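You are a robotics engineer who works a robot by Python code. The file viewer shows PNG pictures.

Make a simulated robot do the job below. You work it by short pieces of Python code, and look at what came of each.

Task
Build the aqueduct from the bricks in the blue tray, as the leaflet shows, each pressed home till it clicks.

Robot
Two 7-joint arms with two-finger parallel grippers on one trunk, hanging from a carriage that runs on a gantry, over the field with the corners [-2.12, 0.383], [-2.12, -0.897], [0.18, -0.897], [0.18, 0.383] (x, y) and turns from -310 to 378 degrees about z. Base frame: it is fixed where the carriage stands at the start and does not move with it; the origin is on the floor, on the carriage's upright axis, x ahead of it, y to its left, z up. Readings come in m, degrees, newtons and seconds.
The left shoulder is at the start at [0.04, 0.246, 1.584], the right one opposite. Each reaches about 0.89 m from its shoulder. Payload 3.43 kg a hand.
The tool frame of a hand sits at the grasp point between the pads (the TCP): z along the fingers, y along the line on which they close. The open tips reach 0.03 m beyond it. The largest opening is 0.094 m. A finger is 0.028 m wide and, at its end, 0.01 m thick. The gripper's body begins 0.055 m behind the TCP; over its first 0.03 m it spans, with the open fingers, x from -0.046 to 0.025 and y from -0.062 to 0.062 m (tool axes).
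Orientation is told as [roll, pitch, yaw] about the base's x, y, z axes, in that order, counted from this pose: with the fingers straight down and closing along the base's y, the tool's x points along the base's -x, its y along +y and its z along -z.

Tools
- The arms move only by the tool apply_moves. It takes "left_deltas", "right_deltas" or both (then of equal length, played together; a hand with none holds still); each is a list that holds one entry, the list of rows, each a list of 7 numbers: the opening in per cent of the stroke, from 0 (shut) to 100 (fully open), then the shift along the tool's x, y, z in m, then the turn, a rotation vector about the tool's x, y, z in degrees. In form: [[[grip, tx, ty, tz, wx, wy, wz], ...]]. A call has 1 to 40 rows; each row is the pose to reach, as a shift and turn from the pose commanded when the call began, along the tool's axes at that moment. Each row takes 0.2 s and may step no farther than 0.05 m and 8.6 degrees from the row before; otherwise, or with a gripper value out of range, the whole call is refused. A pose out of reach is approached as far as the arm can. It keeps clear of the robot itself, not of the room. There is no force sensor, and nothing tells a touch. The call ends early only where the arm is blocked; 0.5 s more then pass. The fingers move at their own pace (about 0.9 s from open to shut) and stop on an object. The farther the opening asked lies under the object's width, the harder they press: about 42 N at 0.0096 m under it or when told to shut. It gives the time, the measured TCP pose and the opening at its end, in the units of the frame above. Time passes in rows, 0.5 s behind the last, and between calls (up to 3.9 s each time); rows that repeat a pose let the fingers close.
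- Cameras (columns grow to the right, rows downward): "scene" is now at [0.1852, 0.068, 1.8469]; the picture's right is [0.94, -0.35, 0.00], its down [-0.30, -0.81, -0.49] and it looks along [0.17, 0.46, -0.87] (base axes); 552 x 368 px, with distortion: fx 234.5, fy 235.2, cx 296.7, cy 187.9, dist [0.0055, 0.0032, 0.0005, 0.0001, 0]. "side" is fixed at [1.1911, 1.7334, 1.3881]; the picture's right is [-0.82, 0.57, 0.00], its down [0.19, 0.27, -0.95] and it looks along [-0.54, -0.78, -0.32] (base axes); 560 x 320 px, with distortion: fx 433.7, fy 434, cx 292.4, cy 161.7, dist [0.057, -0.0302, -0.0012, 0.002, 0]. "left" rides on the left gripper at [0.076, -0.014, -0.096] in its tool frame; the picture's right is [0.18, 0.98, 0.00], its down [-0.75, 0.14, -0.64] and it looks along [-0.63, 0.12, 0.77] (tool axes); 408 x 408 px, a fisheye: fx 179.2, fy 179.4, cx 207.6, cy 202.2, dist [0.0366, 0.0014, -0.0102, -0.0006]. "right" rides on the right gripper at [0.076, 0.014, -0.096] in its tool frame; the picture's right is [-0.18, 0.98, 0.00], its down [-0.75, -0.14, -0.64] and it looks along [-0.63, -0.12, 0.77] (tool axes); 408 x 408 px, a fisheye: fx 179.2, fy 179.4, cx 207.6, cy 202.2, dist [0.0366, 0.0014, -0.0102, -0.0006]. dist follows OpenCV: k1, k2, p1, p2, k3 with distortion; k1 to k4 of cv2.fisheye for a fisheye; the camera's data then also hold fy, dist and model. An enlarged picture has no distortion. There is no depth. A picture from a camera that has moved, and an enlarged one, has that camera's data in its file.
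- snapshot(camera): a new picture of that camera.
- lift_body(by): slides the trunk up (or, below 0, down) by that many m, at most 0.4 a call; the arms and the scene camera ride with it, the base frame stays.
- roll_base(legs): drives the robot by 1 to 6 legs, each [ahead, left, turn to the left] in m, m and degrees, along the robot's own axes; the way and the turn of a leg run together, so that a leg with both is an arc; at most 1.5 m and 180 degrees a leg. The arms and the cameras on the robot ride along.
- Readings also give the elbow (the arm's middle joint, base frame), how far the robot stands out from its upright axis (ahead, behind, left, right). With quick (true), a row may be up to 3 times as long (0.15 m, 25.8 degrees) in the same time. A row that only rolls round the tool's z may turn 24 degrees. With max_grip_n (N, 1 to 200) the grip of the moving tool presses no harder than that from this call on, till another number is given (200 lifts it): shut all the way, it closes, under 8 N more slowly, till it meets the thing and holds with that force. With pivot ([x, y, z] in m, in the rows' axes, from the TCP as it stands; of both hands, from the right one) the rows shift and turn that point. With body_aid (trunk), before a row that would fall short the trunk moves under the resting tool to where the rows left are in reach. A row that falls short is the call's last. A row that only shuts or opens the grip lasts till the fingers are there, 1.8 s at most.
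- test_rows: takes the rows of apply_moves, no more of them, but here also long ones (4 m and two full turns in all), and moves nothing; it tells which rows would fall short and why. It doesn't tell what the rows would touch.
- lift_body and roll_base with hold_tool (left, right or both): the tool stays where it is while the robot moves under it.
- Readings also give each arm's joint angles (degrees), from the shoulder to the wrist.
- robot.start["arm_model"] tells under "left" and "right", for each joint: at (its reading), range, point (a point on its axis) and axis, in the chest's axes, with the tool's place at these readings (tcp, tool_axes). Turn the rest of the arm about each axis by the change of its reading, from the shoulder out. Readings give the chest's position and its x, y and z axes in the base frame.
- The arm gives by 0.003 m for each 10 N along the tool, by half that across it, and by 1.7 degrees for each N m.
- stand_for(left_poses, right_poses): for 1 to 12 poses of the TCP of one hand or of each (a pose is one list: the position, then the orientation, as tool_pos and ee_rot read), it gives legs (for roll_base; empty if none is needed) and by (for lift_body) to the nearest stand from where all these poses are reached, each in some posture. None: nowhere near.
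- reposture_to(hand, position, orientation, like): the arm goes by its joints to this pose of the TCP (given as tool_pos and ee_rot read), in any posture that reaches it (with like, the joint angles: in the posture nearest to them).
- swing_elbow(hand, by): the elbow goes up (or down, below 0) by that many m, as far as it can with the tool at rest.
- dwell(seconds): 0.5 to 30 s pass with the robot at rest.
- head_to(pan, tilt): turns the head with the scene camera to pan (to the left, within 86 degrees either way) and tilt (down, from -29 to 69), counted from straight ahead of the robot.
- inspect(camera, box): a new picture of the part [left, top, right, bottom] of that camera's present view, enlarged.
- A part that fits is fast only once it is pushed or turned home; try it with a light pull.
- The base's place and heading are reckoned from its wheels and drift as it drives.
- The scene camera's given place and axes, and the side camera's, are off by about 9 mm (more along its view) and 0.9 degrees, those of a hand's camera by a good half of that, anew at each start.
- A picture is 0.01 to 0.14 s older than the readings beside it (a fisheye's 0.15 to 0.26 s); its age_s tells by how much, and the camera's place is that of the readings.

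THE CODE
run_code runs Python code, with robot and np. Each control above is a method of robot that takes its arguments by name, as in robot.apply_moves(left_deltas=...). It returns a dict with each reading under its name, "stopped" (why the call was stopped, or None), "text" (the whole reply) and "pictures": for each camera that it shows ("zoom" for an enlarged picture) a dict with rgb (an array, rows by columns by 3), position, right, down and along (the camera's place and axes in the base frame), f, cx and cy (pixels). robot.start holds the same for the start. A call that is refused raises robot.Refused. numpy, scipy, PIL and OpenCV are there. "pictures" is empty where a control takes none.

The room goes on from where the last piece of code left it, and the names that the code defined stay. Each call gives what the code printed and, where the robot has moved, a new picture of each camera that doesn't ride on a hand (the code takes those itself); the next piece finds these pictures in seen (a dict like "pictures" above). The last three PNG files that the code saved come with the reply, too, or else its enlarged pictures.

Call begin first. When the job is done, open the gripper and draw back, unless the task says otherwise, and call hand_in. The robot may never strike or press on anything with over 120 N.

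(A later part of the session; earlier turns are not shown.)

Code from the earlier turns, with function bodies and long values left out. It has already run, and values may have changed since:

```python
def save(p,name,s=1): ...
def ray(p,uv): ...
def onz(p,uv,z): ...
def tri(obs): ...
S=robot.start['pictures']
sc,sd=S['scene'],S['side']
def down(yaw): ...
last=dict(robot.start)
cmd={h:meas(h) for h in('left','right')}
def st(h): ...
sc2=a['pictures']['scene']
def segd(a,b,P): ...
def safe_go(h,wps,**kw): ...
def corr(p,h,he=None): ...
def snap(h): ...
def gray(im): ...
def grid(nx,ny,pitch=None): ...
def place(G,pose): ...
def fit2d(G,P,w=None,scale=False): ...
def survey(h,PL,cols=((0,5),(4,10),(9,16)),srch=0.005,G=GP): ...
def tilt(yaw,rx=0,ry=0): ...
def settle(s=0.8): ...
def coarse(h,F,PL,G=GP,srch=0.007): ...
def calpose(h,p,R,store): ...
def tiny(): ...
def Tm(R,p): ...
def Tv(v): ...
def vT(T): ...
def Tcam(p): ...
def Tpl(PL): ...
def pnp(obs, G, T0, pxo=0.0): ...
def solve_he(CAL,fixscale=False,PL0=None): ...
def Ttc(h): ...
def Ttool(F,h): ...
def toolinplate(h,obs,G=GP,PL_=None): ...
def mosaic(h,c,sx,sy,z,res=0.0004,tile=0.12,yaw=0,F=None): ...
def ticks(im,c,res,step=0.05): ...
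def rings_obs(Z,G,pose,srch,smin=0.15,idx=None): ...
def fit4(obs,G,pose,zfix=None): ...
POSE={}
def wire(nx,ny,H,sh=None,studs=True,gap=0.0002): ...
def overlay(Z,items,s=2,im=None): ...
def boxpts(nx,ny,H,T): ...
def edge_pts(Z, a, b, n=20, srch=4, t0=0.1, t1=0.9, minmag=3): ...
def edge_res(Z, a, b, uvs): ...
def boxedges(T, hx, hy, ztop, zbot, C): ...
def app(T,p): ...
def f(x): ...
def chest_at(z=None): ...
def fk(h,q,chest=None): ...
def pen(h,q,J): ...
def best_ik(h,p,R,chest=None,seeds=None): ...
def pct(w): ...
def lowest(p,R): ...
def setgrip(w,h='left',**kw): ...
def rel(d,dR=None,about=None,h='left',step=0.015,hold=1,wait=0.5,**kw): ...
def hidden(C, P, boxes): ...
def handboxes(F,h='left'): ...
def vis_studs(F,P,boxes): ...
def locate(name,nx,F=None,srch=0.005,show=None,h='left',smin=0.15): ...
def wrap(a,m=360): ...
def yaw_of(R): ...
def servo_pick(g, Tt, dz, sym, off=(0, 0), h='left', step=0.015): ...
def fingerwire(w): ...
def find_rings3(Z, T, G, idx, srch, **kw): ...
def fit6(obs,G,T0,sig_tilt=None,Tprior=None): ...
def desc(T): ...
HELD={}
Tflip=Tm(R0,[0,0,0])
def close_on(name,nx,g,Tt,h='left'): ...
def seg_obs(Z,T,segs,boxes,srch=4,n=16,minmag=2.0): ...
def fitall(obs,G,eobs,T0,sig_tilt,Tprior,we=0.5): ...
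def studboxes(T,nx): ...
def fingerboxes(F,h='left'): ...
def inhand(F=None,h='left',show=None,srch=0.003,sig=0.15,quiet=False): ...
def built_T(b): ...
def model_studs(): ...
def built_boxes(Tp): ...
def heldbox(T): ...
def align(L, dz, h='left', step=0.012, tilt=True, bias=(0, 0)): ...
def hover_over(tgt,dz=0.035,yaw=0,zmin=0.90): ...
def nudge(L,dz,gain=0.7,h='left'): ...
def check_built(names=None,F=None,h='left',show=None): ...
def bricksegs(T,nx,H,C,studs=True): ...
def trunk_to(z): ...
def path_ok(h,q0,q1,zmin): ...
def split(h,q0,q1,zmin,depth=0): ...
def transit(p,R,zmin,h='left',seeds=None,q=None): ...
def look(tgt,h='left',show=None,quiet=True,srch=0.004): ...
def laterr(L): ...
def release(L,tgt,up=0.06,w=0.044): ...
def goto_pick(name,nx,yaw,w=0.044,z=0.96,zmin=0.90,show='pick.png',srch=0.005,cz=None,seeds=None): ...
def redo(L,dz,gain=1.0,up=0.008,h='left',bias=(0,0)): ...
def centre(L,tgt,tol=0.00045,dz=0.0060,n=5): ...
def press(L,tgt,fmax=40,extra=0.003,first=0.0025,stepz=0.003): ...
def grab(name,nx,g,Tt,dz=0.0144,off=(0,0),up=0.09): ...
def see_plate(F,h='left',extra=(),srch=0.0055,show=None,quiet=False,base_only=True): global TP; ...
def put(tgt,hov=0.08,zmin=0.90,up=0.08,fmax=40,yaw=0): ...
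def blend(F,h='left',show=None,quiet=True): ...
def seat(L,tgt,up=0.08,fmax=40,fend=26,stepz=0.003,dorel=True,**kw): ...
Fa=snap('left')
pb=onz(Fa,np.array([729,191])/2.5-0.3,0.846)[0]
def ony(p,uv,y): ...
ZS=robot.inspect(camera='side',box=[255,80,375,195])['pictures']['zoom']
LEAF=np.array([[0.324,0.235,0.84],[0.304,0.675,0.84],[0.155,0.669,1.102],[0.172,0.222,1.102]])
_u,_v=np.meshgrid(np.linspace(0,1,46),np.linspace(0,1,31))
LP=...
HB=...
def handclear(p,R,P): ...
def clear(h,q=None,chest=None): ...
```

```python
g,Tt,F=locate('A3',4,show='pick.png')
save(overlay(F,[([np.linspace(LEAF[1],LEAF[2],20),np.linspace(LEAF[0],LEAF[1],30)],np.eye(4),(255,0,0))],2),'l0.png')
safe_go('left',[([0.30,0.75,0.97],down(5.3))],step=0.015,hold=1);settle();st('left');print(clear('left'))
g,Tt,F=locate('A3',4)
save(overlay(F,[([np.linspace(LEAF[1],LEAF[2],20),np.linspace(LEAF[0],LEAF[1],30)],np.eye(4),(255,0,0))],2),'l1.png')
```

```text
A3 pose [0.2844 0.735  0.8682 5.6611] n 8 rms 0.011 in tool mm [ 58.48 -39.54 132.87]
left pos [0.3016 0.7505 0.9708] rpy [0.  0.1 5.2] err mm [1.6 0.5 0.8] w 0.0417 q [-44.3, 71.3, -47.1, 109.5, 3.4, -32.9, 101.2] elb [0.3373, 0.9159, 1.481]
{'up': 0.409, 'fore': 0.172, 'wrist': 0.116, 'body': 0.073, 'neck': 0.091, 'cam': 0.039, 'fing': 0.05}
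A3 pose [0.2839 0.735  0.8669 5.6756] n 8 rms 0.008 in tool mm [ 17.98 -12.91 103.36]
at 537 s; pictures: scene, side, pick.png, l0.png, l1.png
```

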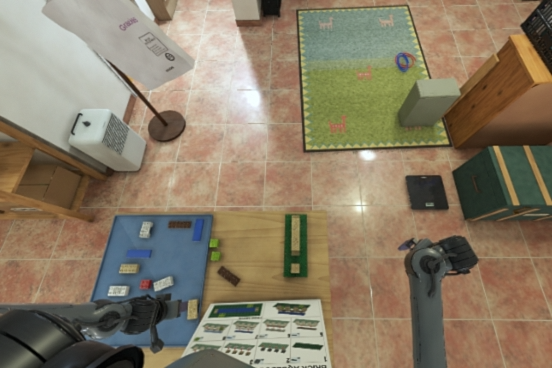

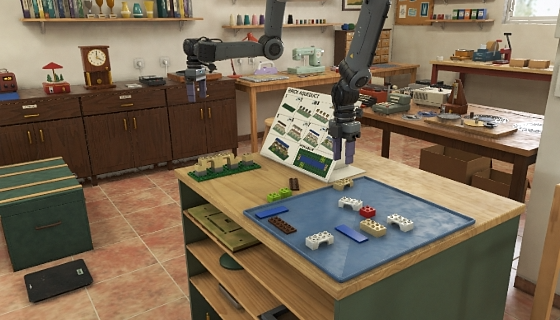

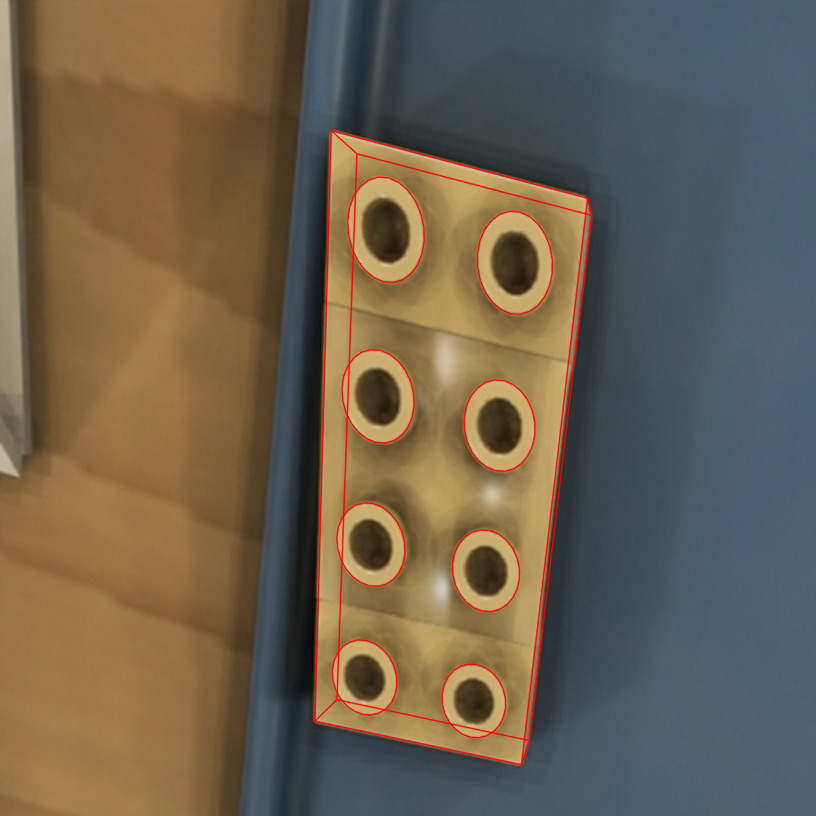

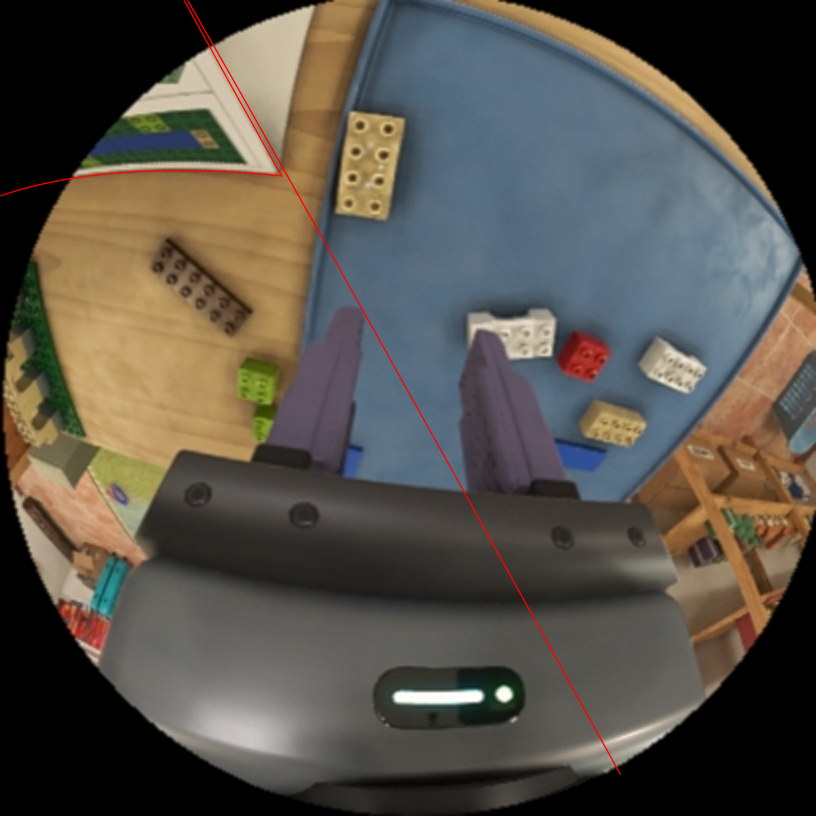

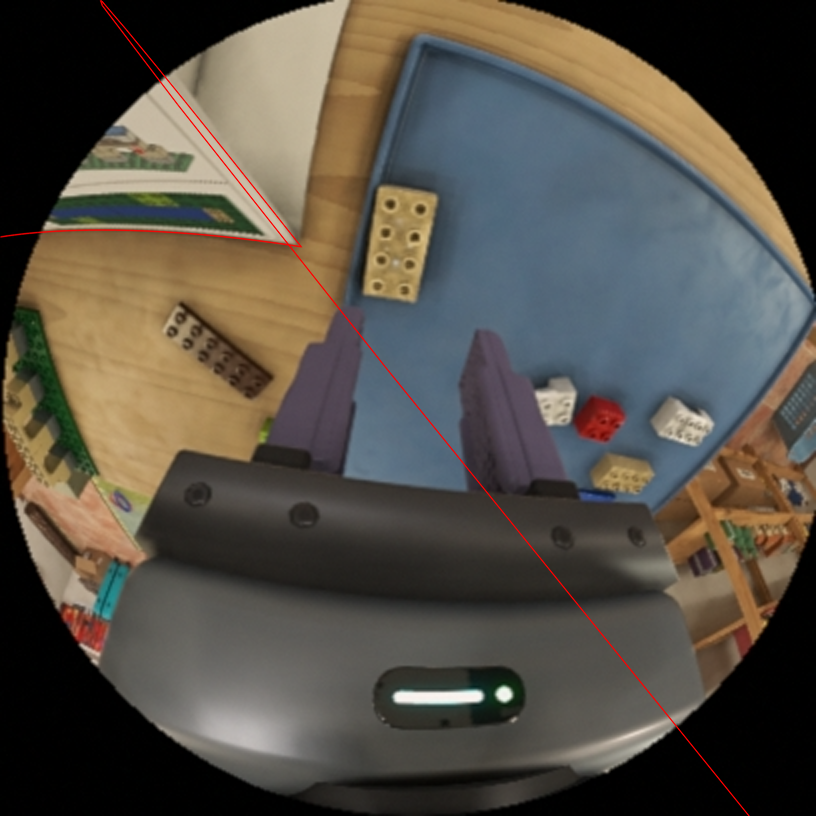

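```python
servo_pick(g,Tt,0.06,180,step=0.01);g,Tt,F=locate('A3',4);st('left');print(clear('left'))
grab('A3',4,g,Tt,dz=0.0175,up=0.03);st('left');print(clear('left'))
safe_go('left',[([0.35,0.78,0.99],cmd['left'][1])],step=0.015,hold=1);settle();st('left');inhand(show='held.png');
```

```text
A3 pose [0.2846 0.7356 0.8687 5.6092] n 8 rms 0.007 in tool mm [ 0.73  1.34 59.4 ]
left pos [0.2842 0.7349 0.9274] rpy [0.1 0.  5.8] err mm [ 0.9 -0.7  0.8] w 0.0417 q [-40.8, 61.6, -48.2, 101.3, 3.0, -32.4, 96.1] elb [0.3015, 0.9025, 1.4375]
{'up': 0.37, 'fore': 0.127, 'wrist': 0.077, 'body': 0.036, 'neck': 0.052, 'cam': 0.017, 'fing': 0.015}
A3 pose [0.2831 0.7349 0.8682 5.7246] n 8 rms 0.022 in tool mm [ 0.23 -0.9  36.18]
A3 pose [0.2838 0.7367 0.868  5.6564] n 8 rms 0.040 in tool mm [-0.22  1.41 18.53]
before  mm [  0.22   1.41 -18.53] deg [-0.04  0.48 -0.08] w 0.0306
in hand mm [ -0.33   0.02 -18.9 ] deg [ 0.04  0.28 -0.58] rings [0.05 0.04 0.09 0.04 0.09 0.11 0.05 0.03] edges [-0.19, -0.18, 0.32, 0.07, -0.09, -0.05, 0.05] w 0.0306
left pos [0.2838 0.734  0.9153] rpy [-0.5 -0.4  5.9] err mm [ 1.7 -2.1 -0.3] w 0.0306 q [-40.6, 59.6, -48.0, 98.7, 3.5, -30.8, 94.6] elb [0.2935, 0.8996, 1.4303]
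{'up': 0.361, 'fore': 0.12, 'wrist': 0.07, 'body': 0.029, 'neck': 0.045, 'cam': 0.019, 'fing': 0.014}
left pos [0.3529 0.7786 0.9896] rpy [-0.5 -0.4  5.9] err mm [ 2.9 -1.4 -0.4] w 0.0306 q [-45.3, 79.4, -42.2, 110.2, -1.6, -27.2, 109.1] elb [0.3756, 0.9186, 1.5149]
in hand mm [ -0.36   0.03 -18.73] deg [ 0.04  0.25 -0.55] rings [0.05 0.04 0.1  0.05 0.07 0.12 0.05 0.03] edges [-0.18, -0.18, 0.32, 0.06, -0.09, -0.05, 0.05] w 0.0306
at 550 s; pictures: scene, side, held.png
```

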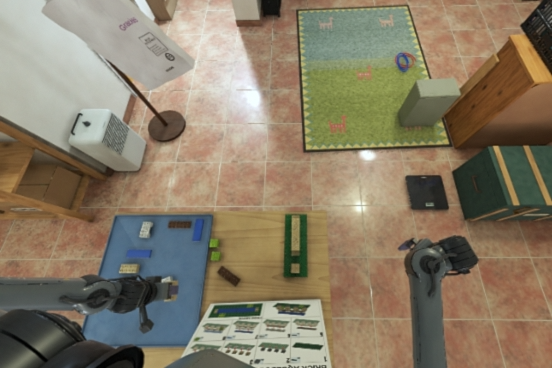

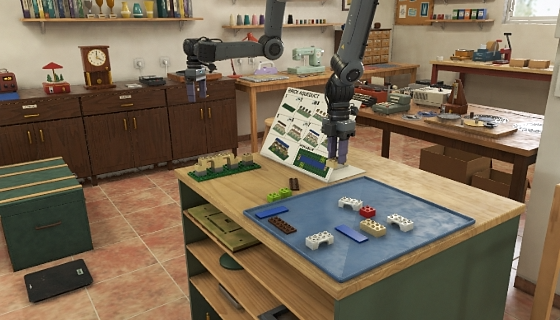

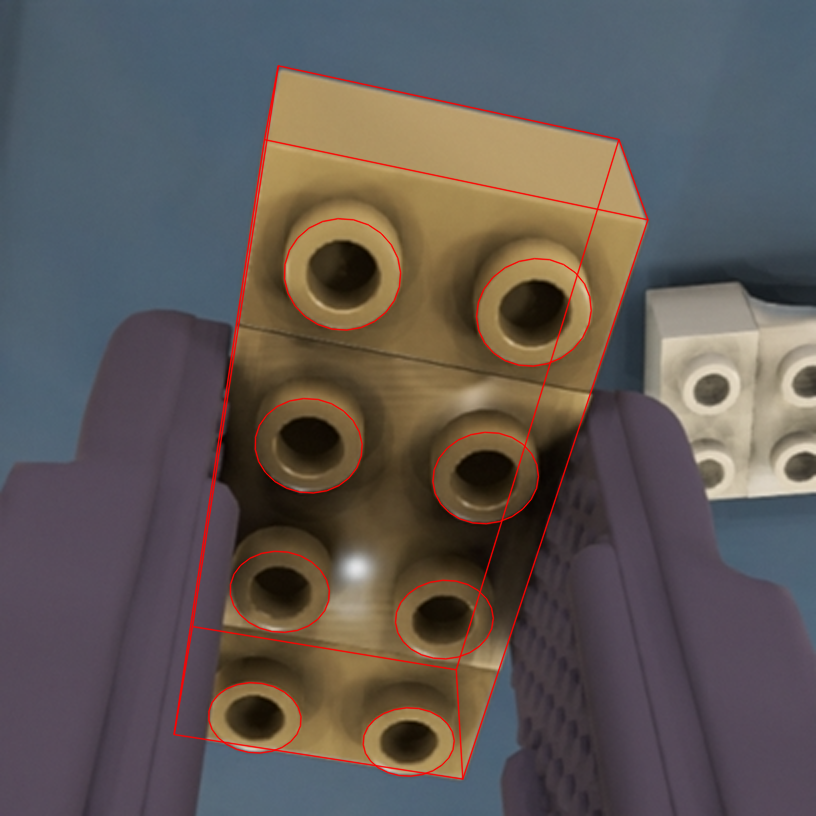

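```python
def put_beside(tgt,side=-1,zmin=0.935,hov=0.05,low=0.014,fend=30,up=0.06,fmax=42,**kw):
    trunk_to(1.59)
    hover_over(np.array(tgt)+[side*0.002,0,0],hov,zmin=zmin)
    L=look(tgt,quiet=False)
    align(L,0.028,bias=(side*0.0025,0));L=look(tgt)
    align(L,low,bias=(side*0.002,0));L=look(tgt)
    return seat(L,tgt,fend=fend,up=up,fmax=fmax,**kw)
transit([0.45,0.68,1.0],down(0),0.94)
print(put_beside([-0.064,0,0.0576]))
z=robot.inspect(camera='side',box=[178,135,271,188]);save(z['pictures']['zoom'],'z1.png',2)
```

```text
transit [0.45 0.68 1.  ] q [-42  25  15 110 -58 -56  79] want [-42  25  15 110 -58 -56  79] lowest 0.940 leaflet 0.082
transit [0.472 0.51  0.994] q [-29  10  -4 110 -33 -78  63] want [-29  10  -3 109 -35 -77  66] lowest 0.956 leaflet 0.124
transit [0.457 0.348 0.977] q [-12   9 -36  96   1 -81  56] want [-12   9 -36  96   0 -81  57] lowest 0.947 leaflet 0.119
in hand mm [ -0.35   0.1  -18.87] deg [-0.13  0.24 -0.23] rings [0.08 0.07 0.12 0.07 0.08 0.13 0.04 0.04] edges [-0.13, -0.17, 0.3, 0.1, -0.09, -0.03, 0.05] w 0.0306
plate mm [523.6  349.05 851.1 ] deg [ 0.15  0.05 -0.32] n 18 / 18 rms 0.035
brick-seat mm [-4.09 -1.   49.87] deg [-0.3   0.42  0.32] | hand [ -0.4   0.1 -18.9] | give [ 0.2 -0.3  0.5] | plate [523.6 349.1 851.1] -0.32
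brick-seat mm [-1.24 -0.26 27.69] deg [ 0.26 -0.11 -0.14] | hand [ -0.3   0.1 -18.9] | give [ 2.1 -1.1  0.4] | plate [523.9 349.1 851.5] -0.23
brick-seat mm [-3.06  0.5  13.27] deg [-0.2  -0.08  0.38] | hand [ -0.3   0.1 -18.9] | give [ 0.9 -0.1  0. ] | plate [523.4 350.  851.9] -0.19
brick-seat mm [-0.31 -0.37  7.74] deg [-0.03 -0.11 -0.06] | hand [ -0.3   0.1 -18.9] | give [ 0.7 -1.2 -0.2] | plate [523.6 348.2 850.7] -0.26
brick-seat mm [-0.18 -0.09  3.94] deg [-0.01 -0.28 -0.06] | hand [ -0.3   0.1 -18.9] | give [ 1.2 -1.1  2.1] | plate [523.5 347.7 851.2] -0.18
brick-seat mm [-0.14 -0.03  3.17] deg [-0.14 -0.26 -0.06] | hand [ -0.3   0.1 -18.9] | give [ 0.5 -1.   3.8] | plate [522.  349.  850.9] -0.15
brick-seat mm [-0.16 -0.1   0.85] deg [ 0.   -0.18 -0.04] | hand [ -0.3   0.1 -18.9] | give [ 1.2 -1.8  4.1] | plate [524.1 347.8 850.8] -0.18
brick-seat mm [-0.19 -0.11  0.39] deg [-0.03 -0.25 -0.03] | hand [ -0.4   0.1 -18.9] | give [ 0.7 -1.5  6.4] | plate [523.  348.5 850.5] -0.16
brick-seat mm [-0.21 -0.16  0.32] deg [ 0.04 -0.3  -0.03] | hand [ -0.4   0.1 -18.9] | give [ 0.7 -1.7  8.5] | plate [523.1 348.4 850.6] -0.16
home, pressed with about 30 N
plate mm [522.62 348.76 850.97] deg [ 0.03  0.12 -0.21] n 23 / 23 rms 0.058
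   A3 off seat mm [0.16 0.06 0.16] deg [-0.07 -0.19 -0.12] n 8 e 0.03 in tool [ -0.13   1.4  -41.5 ]
True
at 573 s; pictures: scene, side, done.png, z1.png
```

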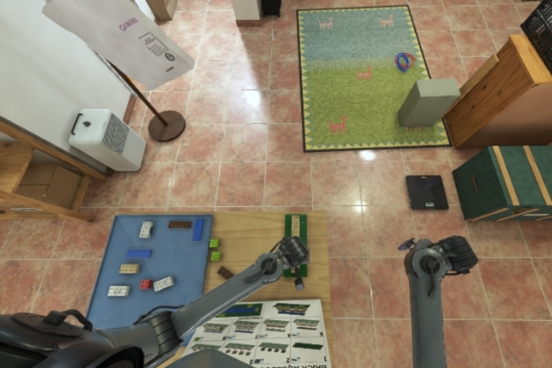

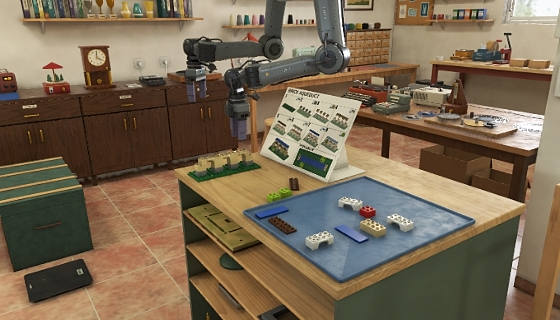

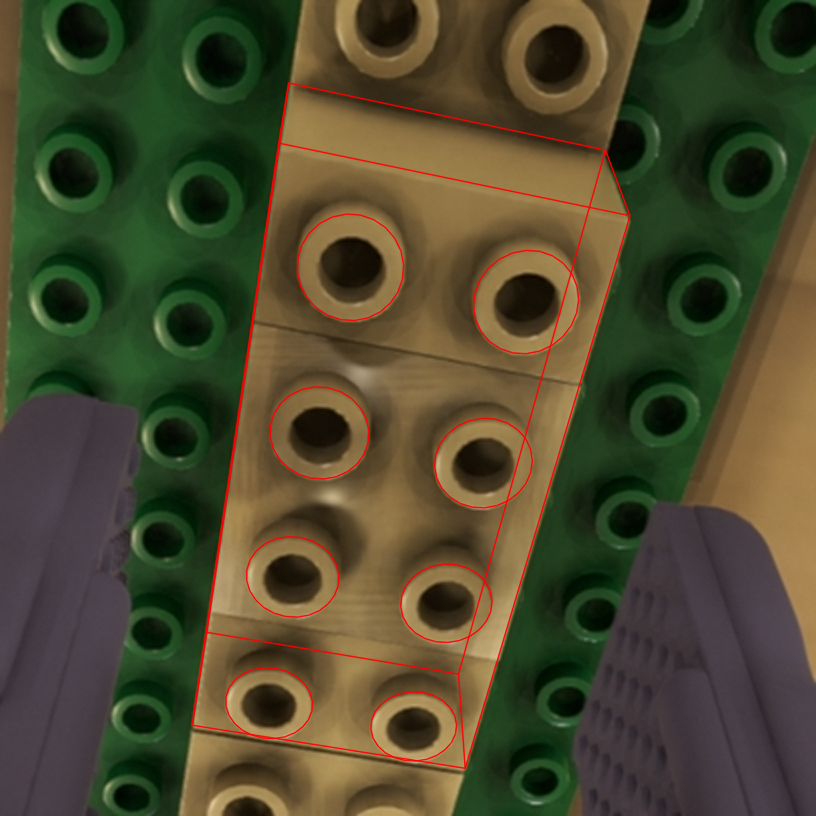

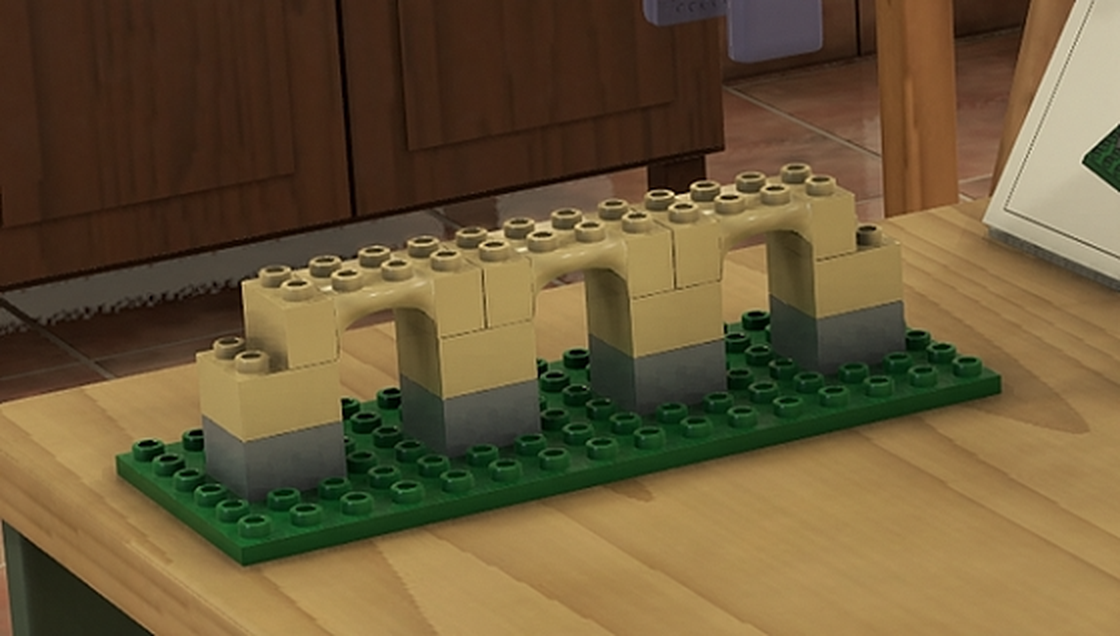

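```python
POSE['B1']=np.array([0.4035,0.6155,0.8505,56.5])
g,Tt,F=goto_pick('B1',6,56.5,w=0.044,cz=1.59,z=0.97,zmin=0.93,srch=0.006);save(F,'l.png',2);print(clear('left'))
```

```text
transit [0.404 0.616 0.971] q [-45   3  12 112 -25 -65  95] want [-45   4  11 111 -25 -65  95] lowest 0.931 leaflet 0.095
B1 pose [ 0.4006  0.6168  0.8506 57.292 ] n 12 rms 0.012 in tool mm [ -0.25   2.84 120.6 ]
{'up': 0.178, 'fore': 0.115, 'wrist': 0.153, 'body': 0.118, 'neck': 0.153, 'cam': 0.132, 'fing': 0.095}
at 576 s; pictures: scene, side, pick.png, l.png
```

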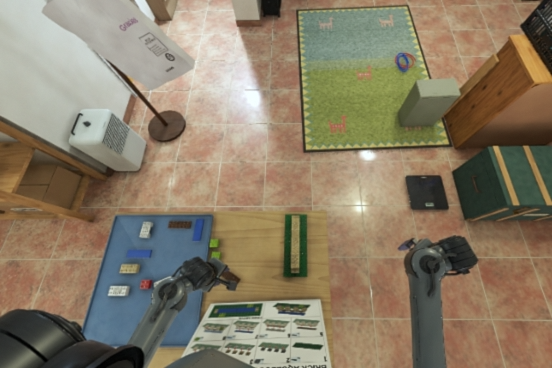

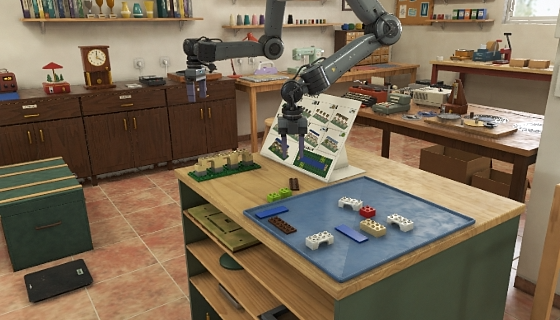

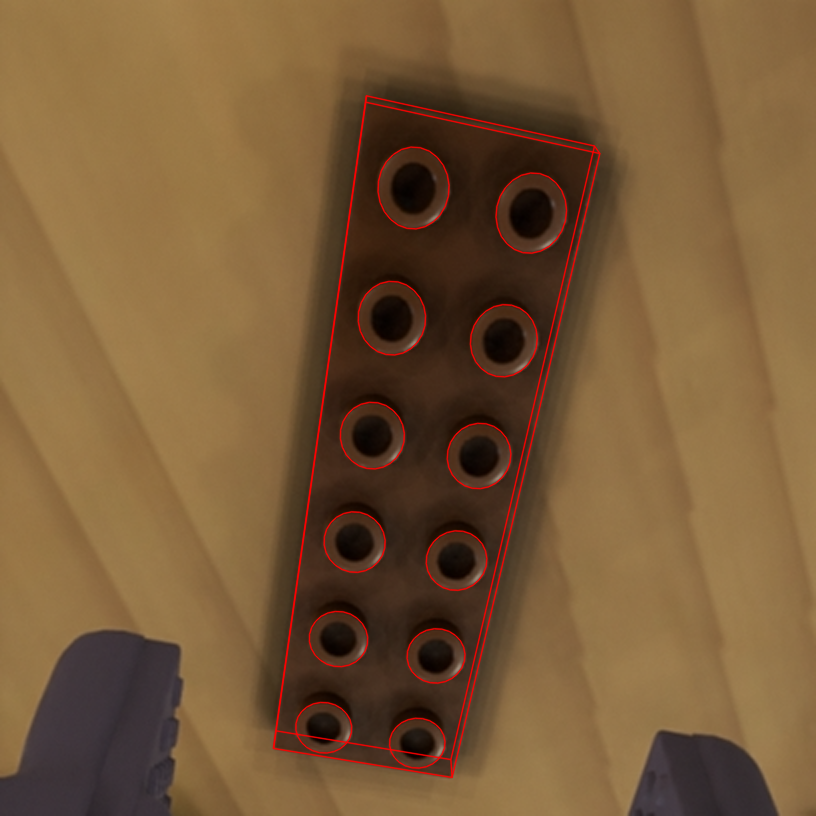

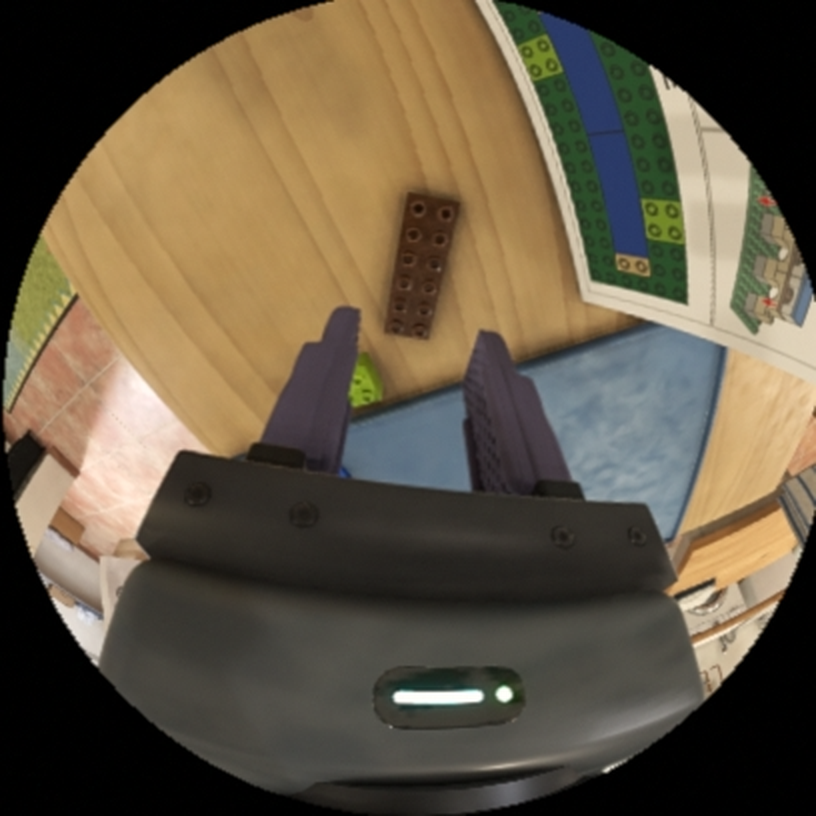

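```python
def grab_thin(name,g,Tt,dz,loc,off=(0,0),up=0.12):
    nx=6
    if Tt[2,3]-g[2]>0.05: servo_pick(g,Tt,0.040,180,off);g,Tt,F=loc()
    servo_pick(g,Tt,dz+0.0035,180,off,step=0.006);g,Tt,F=loc()
    for k in range(3):
        e=(np.linalg.inv(Tt)@Tpl(g))[2,3]-dz
        if -0.0007<e<0.0007: break
        rel([0,0,-e],step=0.002);g,Tt,F=loc()
    close_on(name,nx,g,Tt);print('before ',desc(Tflip@HELD['T']),'w',last['left_width'])
    if not 0.027<last['left_width']<0.033: raise RuntimeError('grip width')
    rel([0,0,0.012],step=0.004,wait=0,hold=0);rel([0,0,up-0.012],step=0.025)
    inhand(show='held.png',sig=1.0)
grab_thin('B1',g,Tt,0.0203,lambda:locate('B1',6))
inhand.__defaults__=(None,'left',None,0.003,0.5,False)
tgt=[0.048,0,0.064]
hover_over(tgt,0.05,zmin=0.935)
L=look(tgt,show='a.png',quiet=False)
```

```text
B1 pose [ 0.3996  0.6174  0.8509 57.3073] n 12 rms 0.024 in tool mm [ 0.62  0.92 40.22]
B1 pose [ 0.4008  0.6164  0.8511 57.344 ] n 12 rms 0.031 in tool mm [-0.69 -1.8  24.17]
B1 pose [ 0.3995  0.6156  0.851  57.2833] n 12 rms 0.035 in tool mm [-0.41 -1.54 19.79]
before  mm [  0.41  -1.54 -19.79] deg [ 0.63 -0.27  0.21] w 0.0306
in hand mm [  0.25   0.13 -19.8 ] deg [ 0.42 -0.37  0.16] rings [0.05 0.06 0.06 0.07 0.07 0.07 0.1  0.12 0.01 0.03 0.07 0.05] edges [-0.03, -0.05, -0.01, 0.05, -0.04] w 0.0306
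transit [0.487 0.464 0.993] q [-24   9 -11 106 -22 -80  86] want [-24   8 -11 106 -17 -81  81] lowest 0.954 leaflet 0.102
transit [0.571 0.349 0.985] q [ -2   2 -21  85 -14 -83  54] want [ -2   3 -21  85 -14 -83  55] lowest 0.951 leaflet 0.117
in hand mm [  0.23   0.14 -19.88] deg [ 0.48 -0.47  0.15] rings [0.06 0.07 0.03 0.08 0.06 0.03 0.11 0.1  0.01 0.01 0.05 0.05] edges [-0.04, -0.01, 0.02, 0.01, -0.28] w 0.0306
plate mm [524.41 348.96 851.3 ] deg [-0.02  0.02 -0.25] n 27 / 29 rms 0.046
brick-seat mm [-1.5  -0.46 50.25] deg [ 0.49 -0.27  0.04] | hand [  0.2   0.1 -19.9] | give [ 0.4 -0.4  0.8] | plate [524.4 349.  851.3] -0.25
at 590 s; pictures: scene, side, held.png, a.png, p_a.png
```

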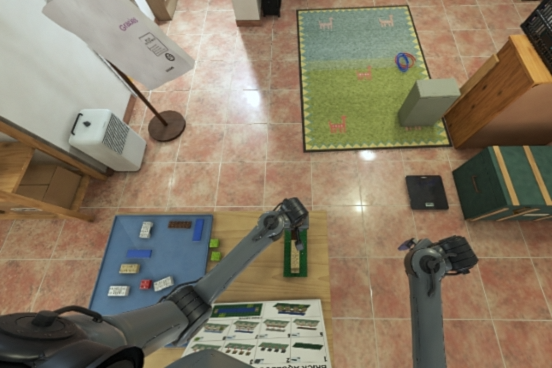

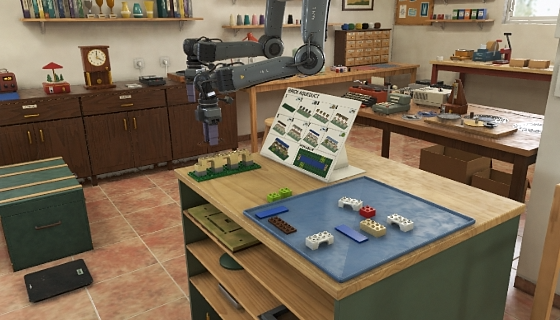

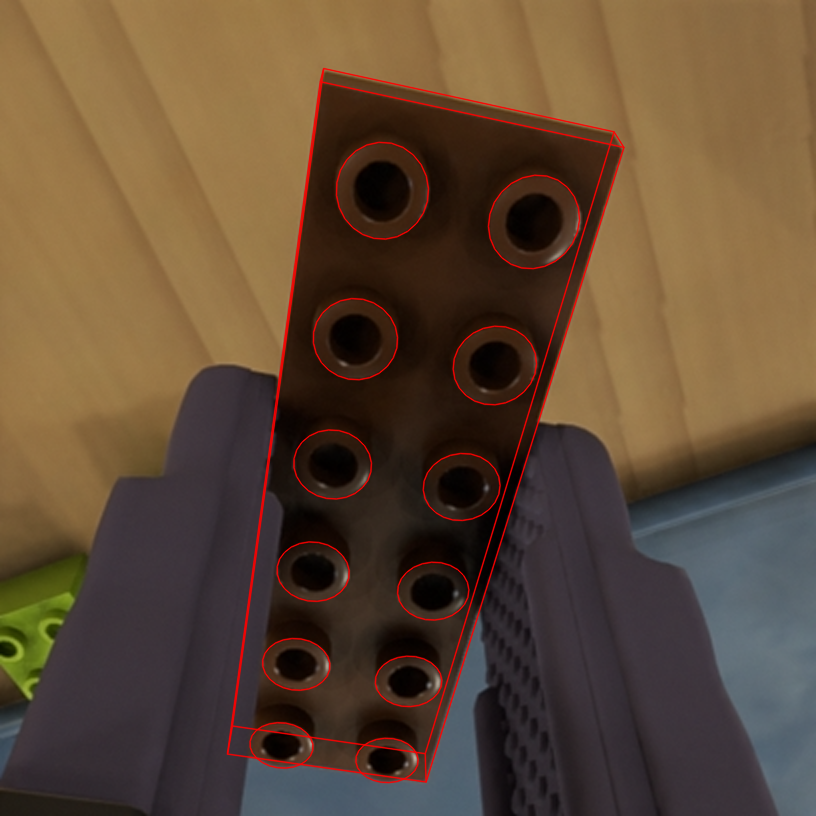

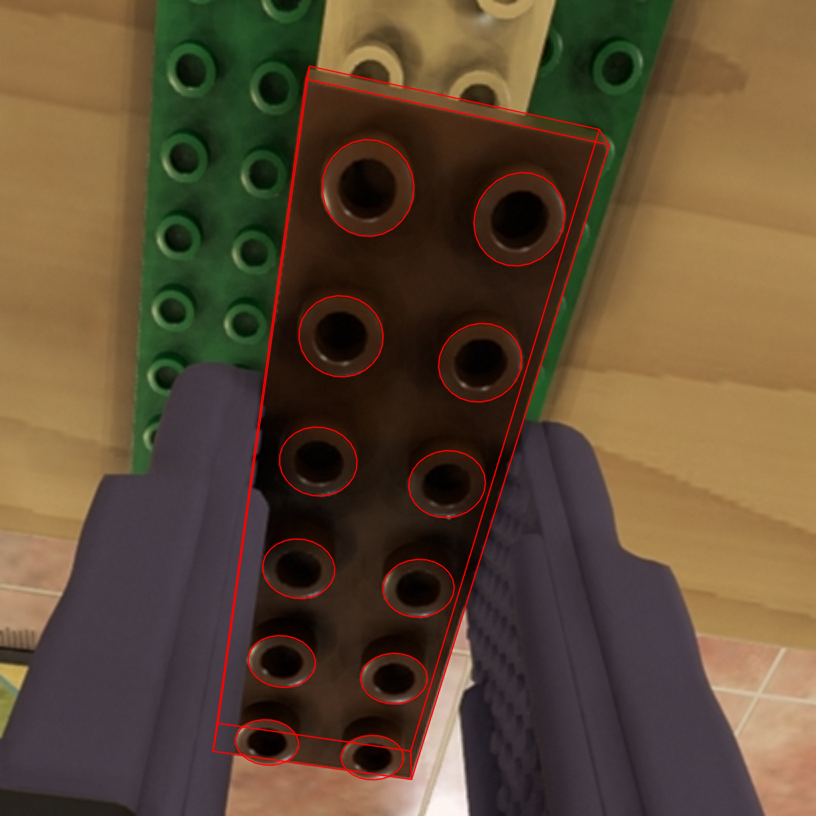

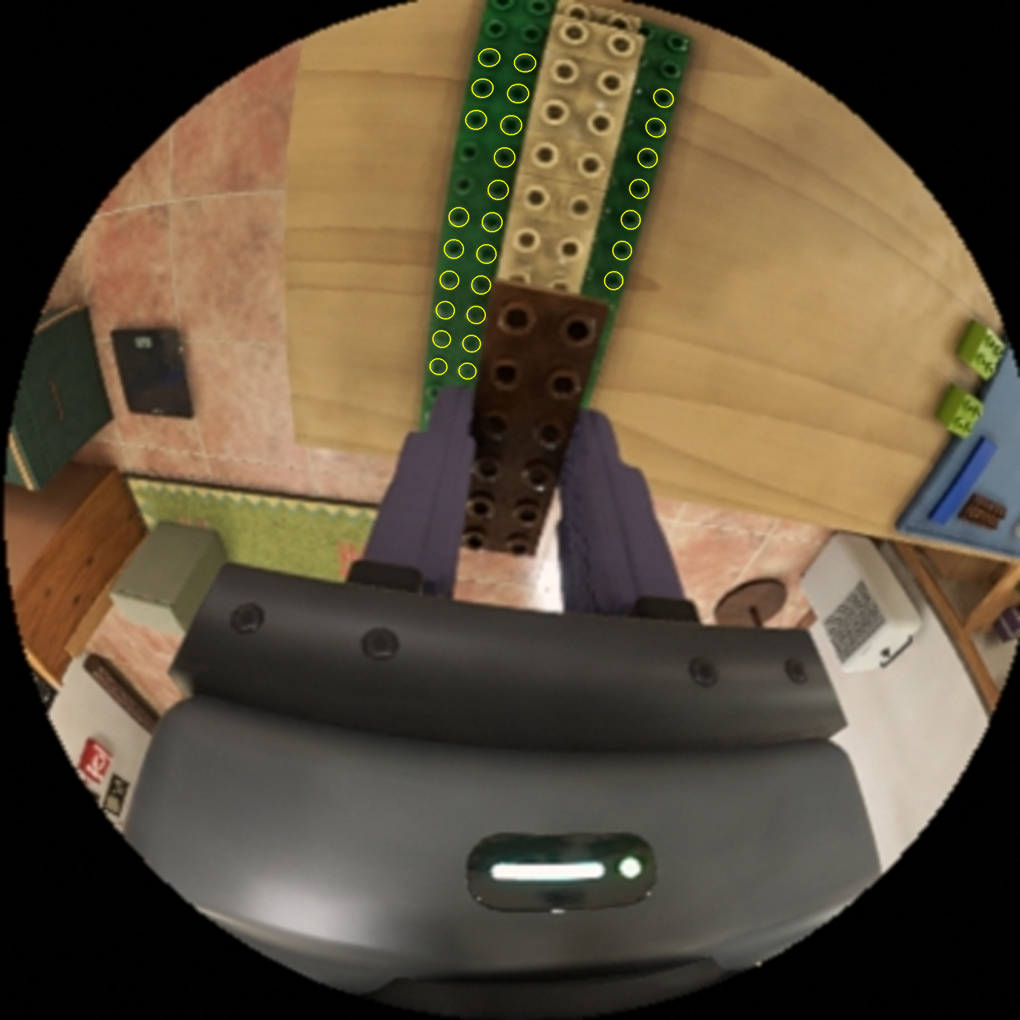

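```python
ok=seat(L,tgt,fmax=55,fend=45,dorel=False);print(ok);L=LL
L=look(tgt,show='a.png')
z=robot.inspect(camera='side',box=[178,130,271,183]);save(z['pictures']['zoom'],'z1.png',2)
```

```text
brick-seat mm [ 1.24  0.01 16.19] deg [ 0.06 -0.19  0.08] | hand [  0.2   0.1 -19.9] | give [ 0.5 -0.7  1.8] | plate [523.  348.7 851.1] -0.29
brick-seat mm [-0.03 -0.88  7.79] deg [ 0.04 -0.22  0.08] | hand [  0.2   0.1 -19.9] | give [ 1.2 -2.3  0.9] | plate [524.9 347.5 850.2] -0.29
brick-seat mm [-0.    0.06  3.4 ] deg [-0.09 -0.26  0.02] | hand [  0.2   0.1 -19.9] | give [ 1.  -1.4  2.3] | plate [523.9 348.5 850.6] -0.28
brick-seat mm [0.03 0.02 3.04] deg [-0.1  -0.31  0.01] | hand [  0.2   0.1 -19.9] | give [ 1.  -1.4  4.9] | plate [523.8 348.5 850.6] -0.28
brick-seat mm [ 0.09 -0.08  2.86] deg [ 0.02 -0.24  0.  ] | hand [  0.2   0.1 -19.9] | give [ 1.2 -1.5  7.8] | plate [523.9 348.5 850.6] -0.27
brick-seat mm [ 0.09 -0.06  2.58] deg [ 0.05 -0.21  0.01] | hand [  0.2   0.1 -19.9] | give [ 0.7 -1.9 11.2] | plate [523.1 348.1 851.2] -0.23
brick-seat mm [ 0.07  0.03 -0.12] deg [-0.06 -0.32 -0.01] | hand [  0.2   0.2 -19.9] | give [ 0.8 -1.7 10.4] | plate [523.5 348.7 850. ] -0.28
brick-seat mm [ 0.13 -0.12 -0.18] deg [ 0.06 -0.26 -0.  ] | hand [  0.2   0.2 -19.8] | give [ 1.2 -2.2 14.6] | plate [523.9 347.6 850.5] -0.3
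home, pressed with about 45 N
True
brick-seat mm [ 0.11 -0.1  -0.17] deg [ 0.06 -0.28  0.  ] | hand [  0.2   0.1 -19.8] | give [ 1.2 -2.2 14.6] | plate [523.9 347.6 850.5] -0.3
at 601 s; pictures: scene, side, a.png, p_a.png, z1.png
```

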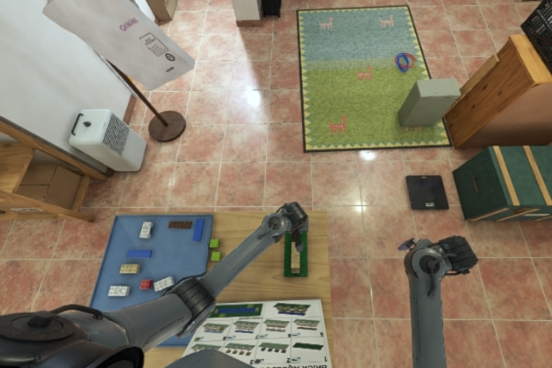

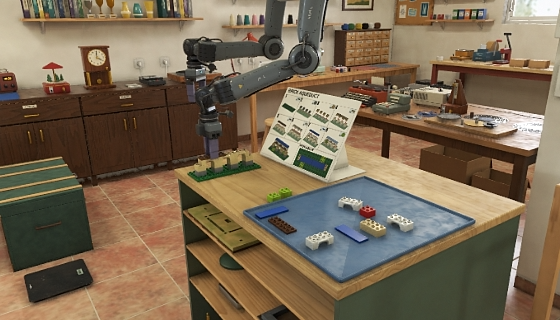

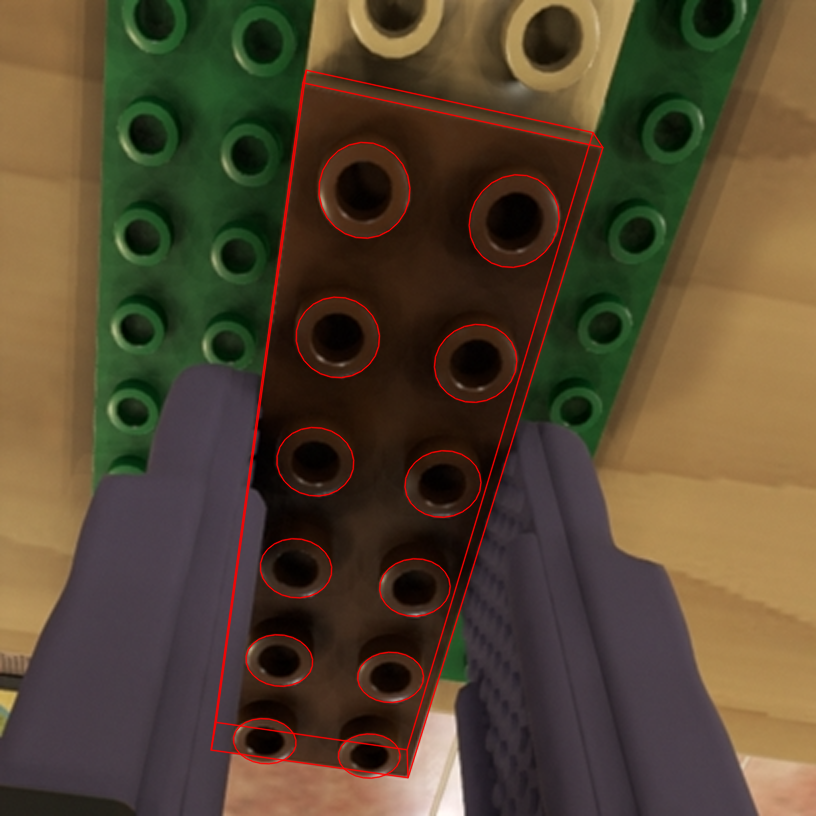

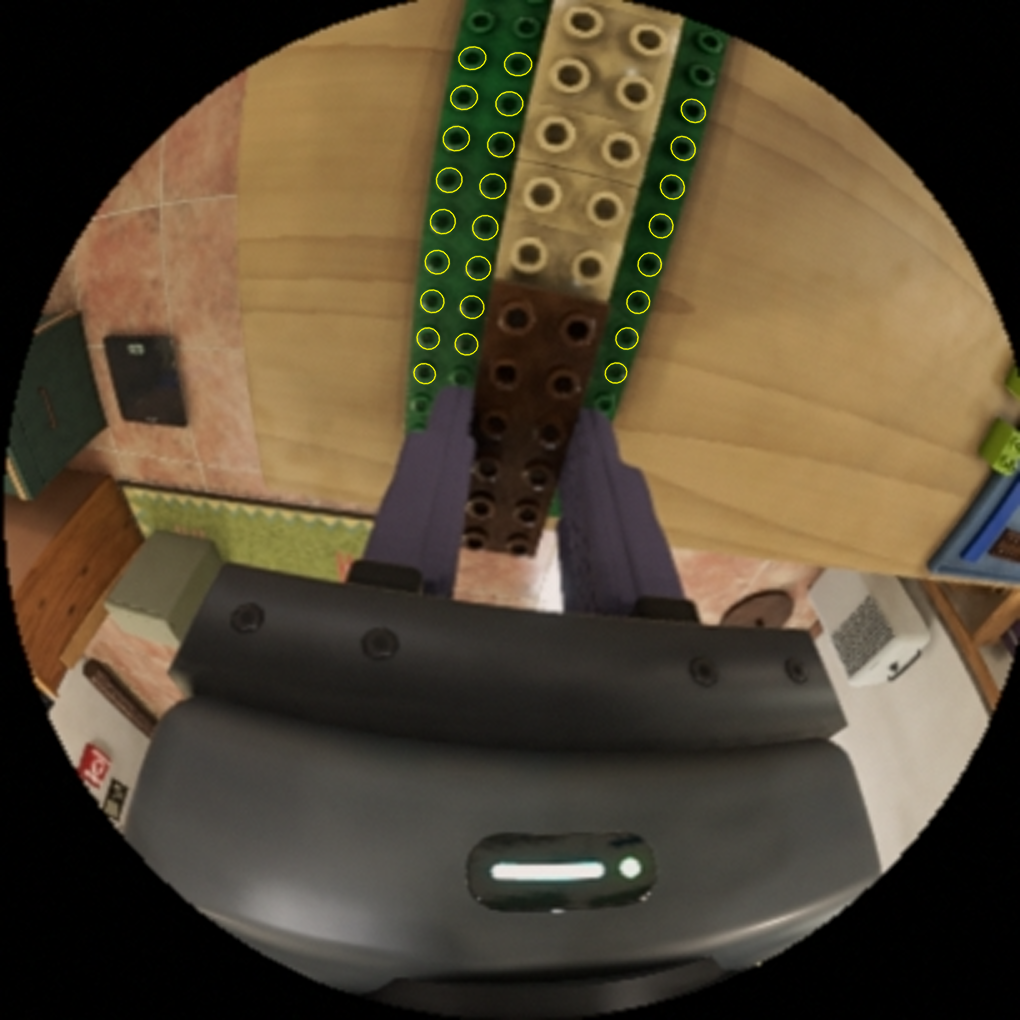

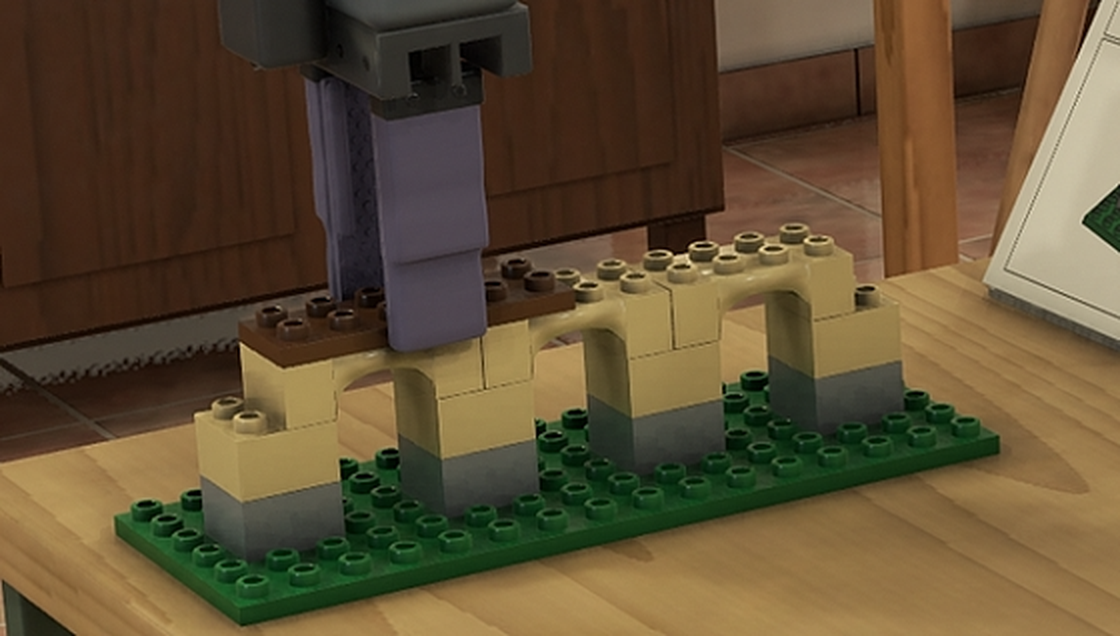

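```python
L['give'][2]=L['E'][2,3]-(cmd['left'][0][2]-Z0)
release(L,tgt,up=0.06)
POSE['B2']=np.array([0.602,0.852,0.8545,90])
g,Tt,F=goto_pick('B2',6,90,w=0.040,cz=1.56,z=0.95,zmin=0.93,srch=0.007);print(F['position'])
c=[0.61,0.85];im,tl,_=mosaic('left',c,0.12,0.14,0.851,res=0.0002,tile=0.08,F=F);save(ticks(im,c,0.0002,0.02),'m1.png')
```

```text
plate mm [524.02 349.38 849.93] deg [ 0.06  0.06 -0.21] n 24 / 29 rms 0.048
   B1 off seat mm [ 0.03 -0.01  0.2 ] deg [-0.07 -0.12 -0.  ] n 12 e 0.03 in tool [  0.79   0.77 -40.21]
transit [0.602 0.852 0.979] q [  0   3  61  79 -10 -81  59] want [  0   3  61  79 -11 -82  61] lowest 0.949 leaflet 0.152
B2 pose [ 0.6075  0.8493  0.8542 89.34  ] n 12 rms 0.011 in tool mm [ 1.79 -5.63 96.85]
[0.6152 0.7792 1.0446]
at 612 s; pictures: scene, side, done.png, pick.png, m1.png
```

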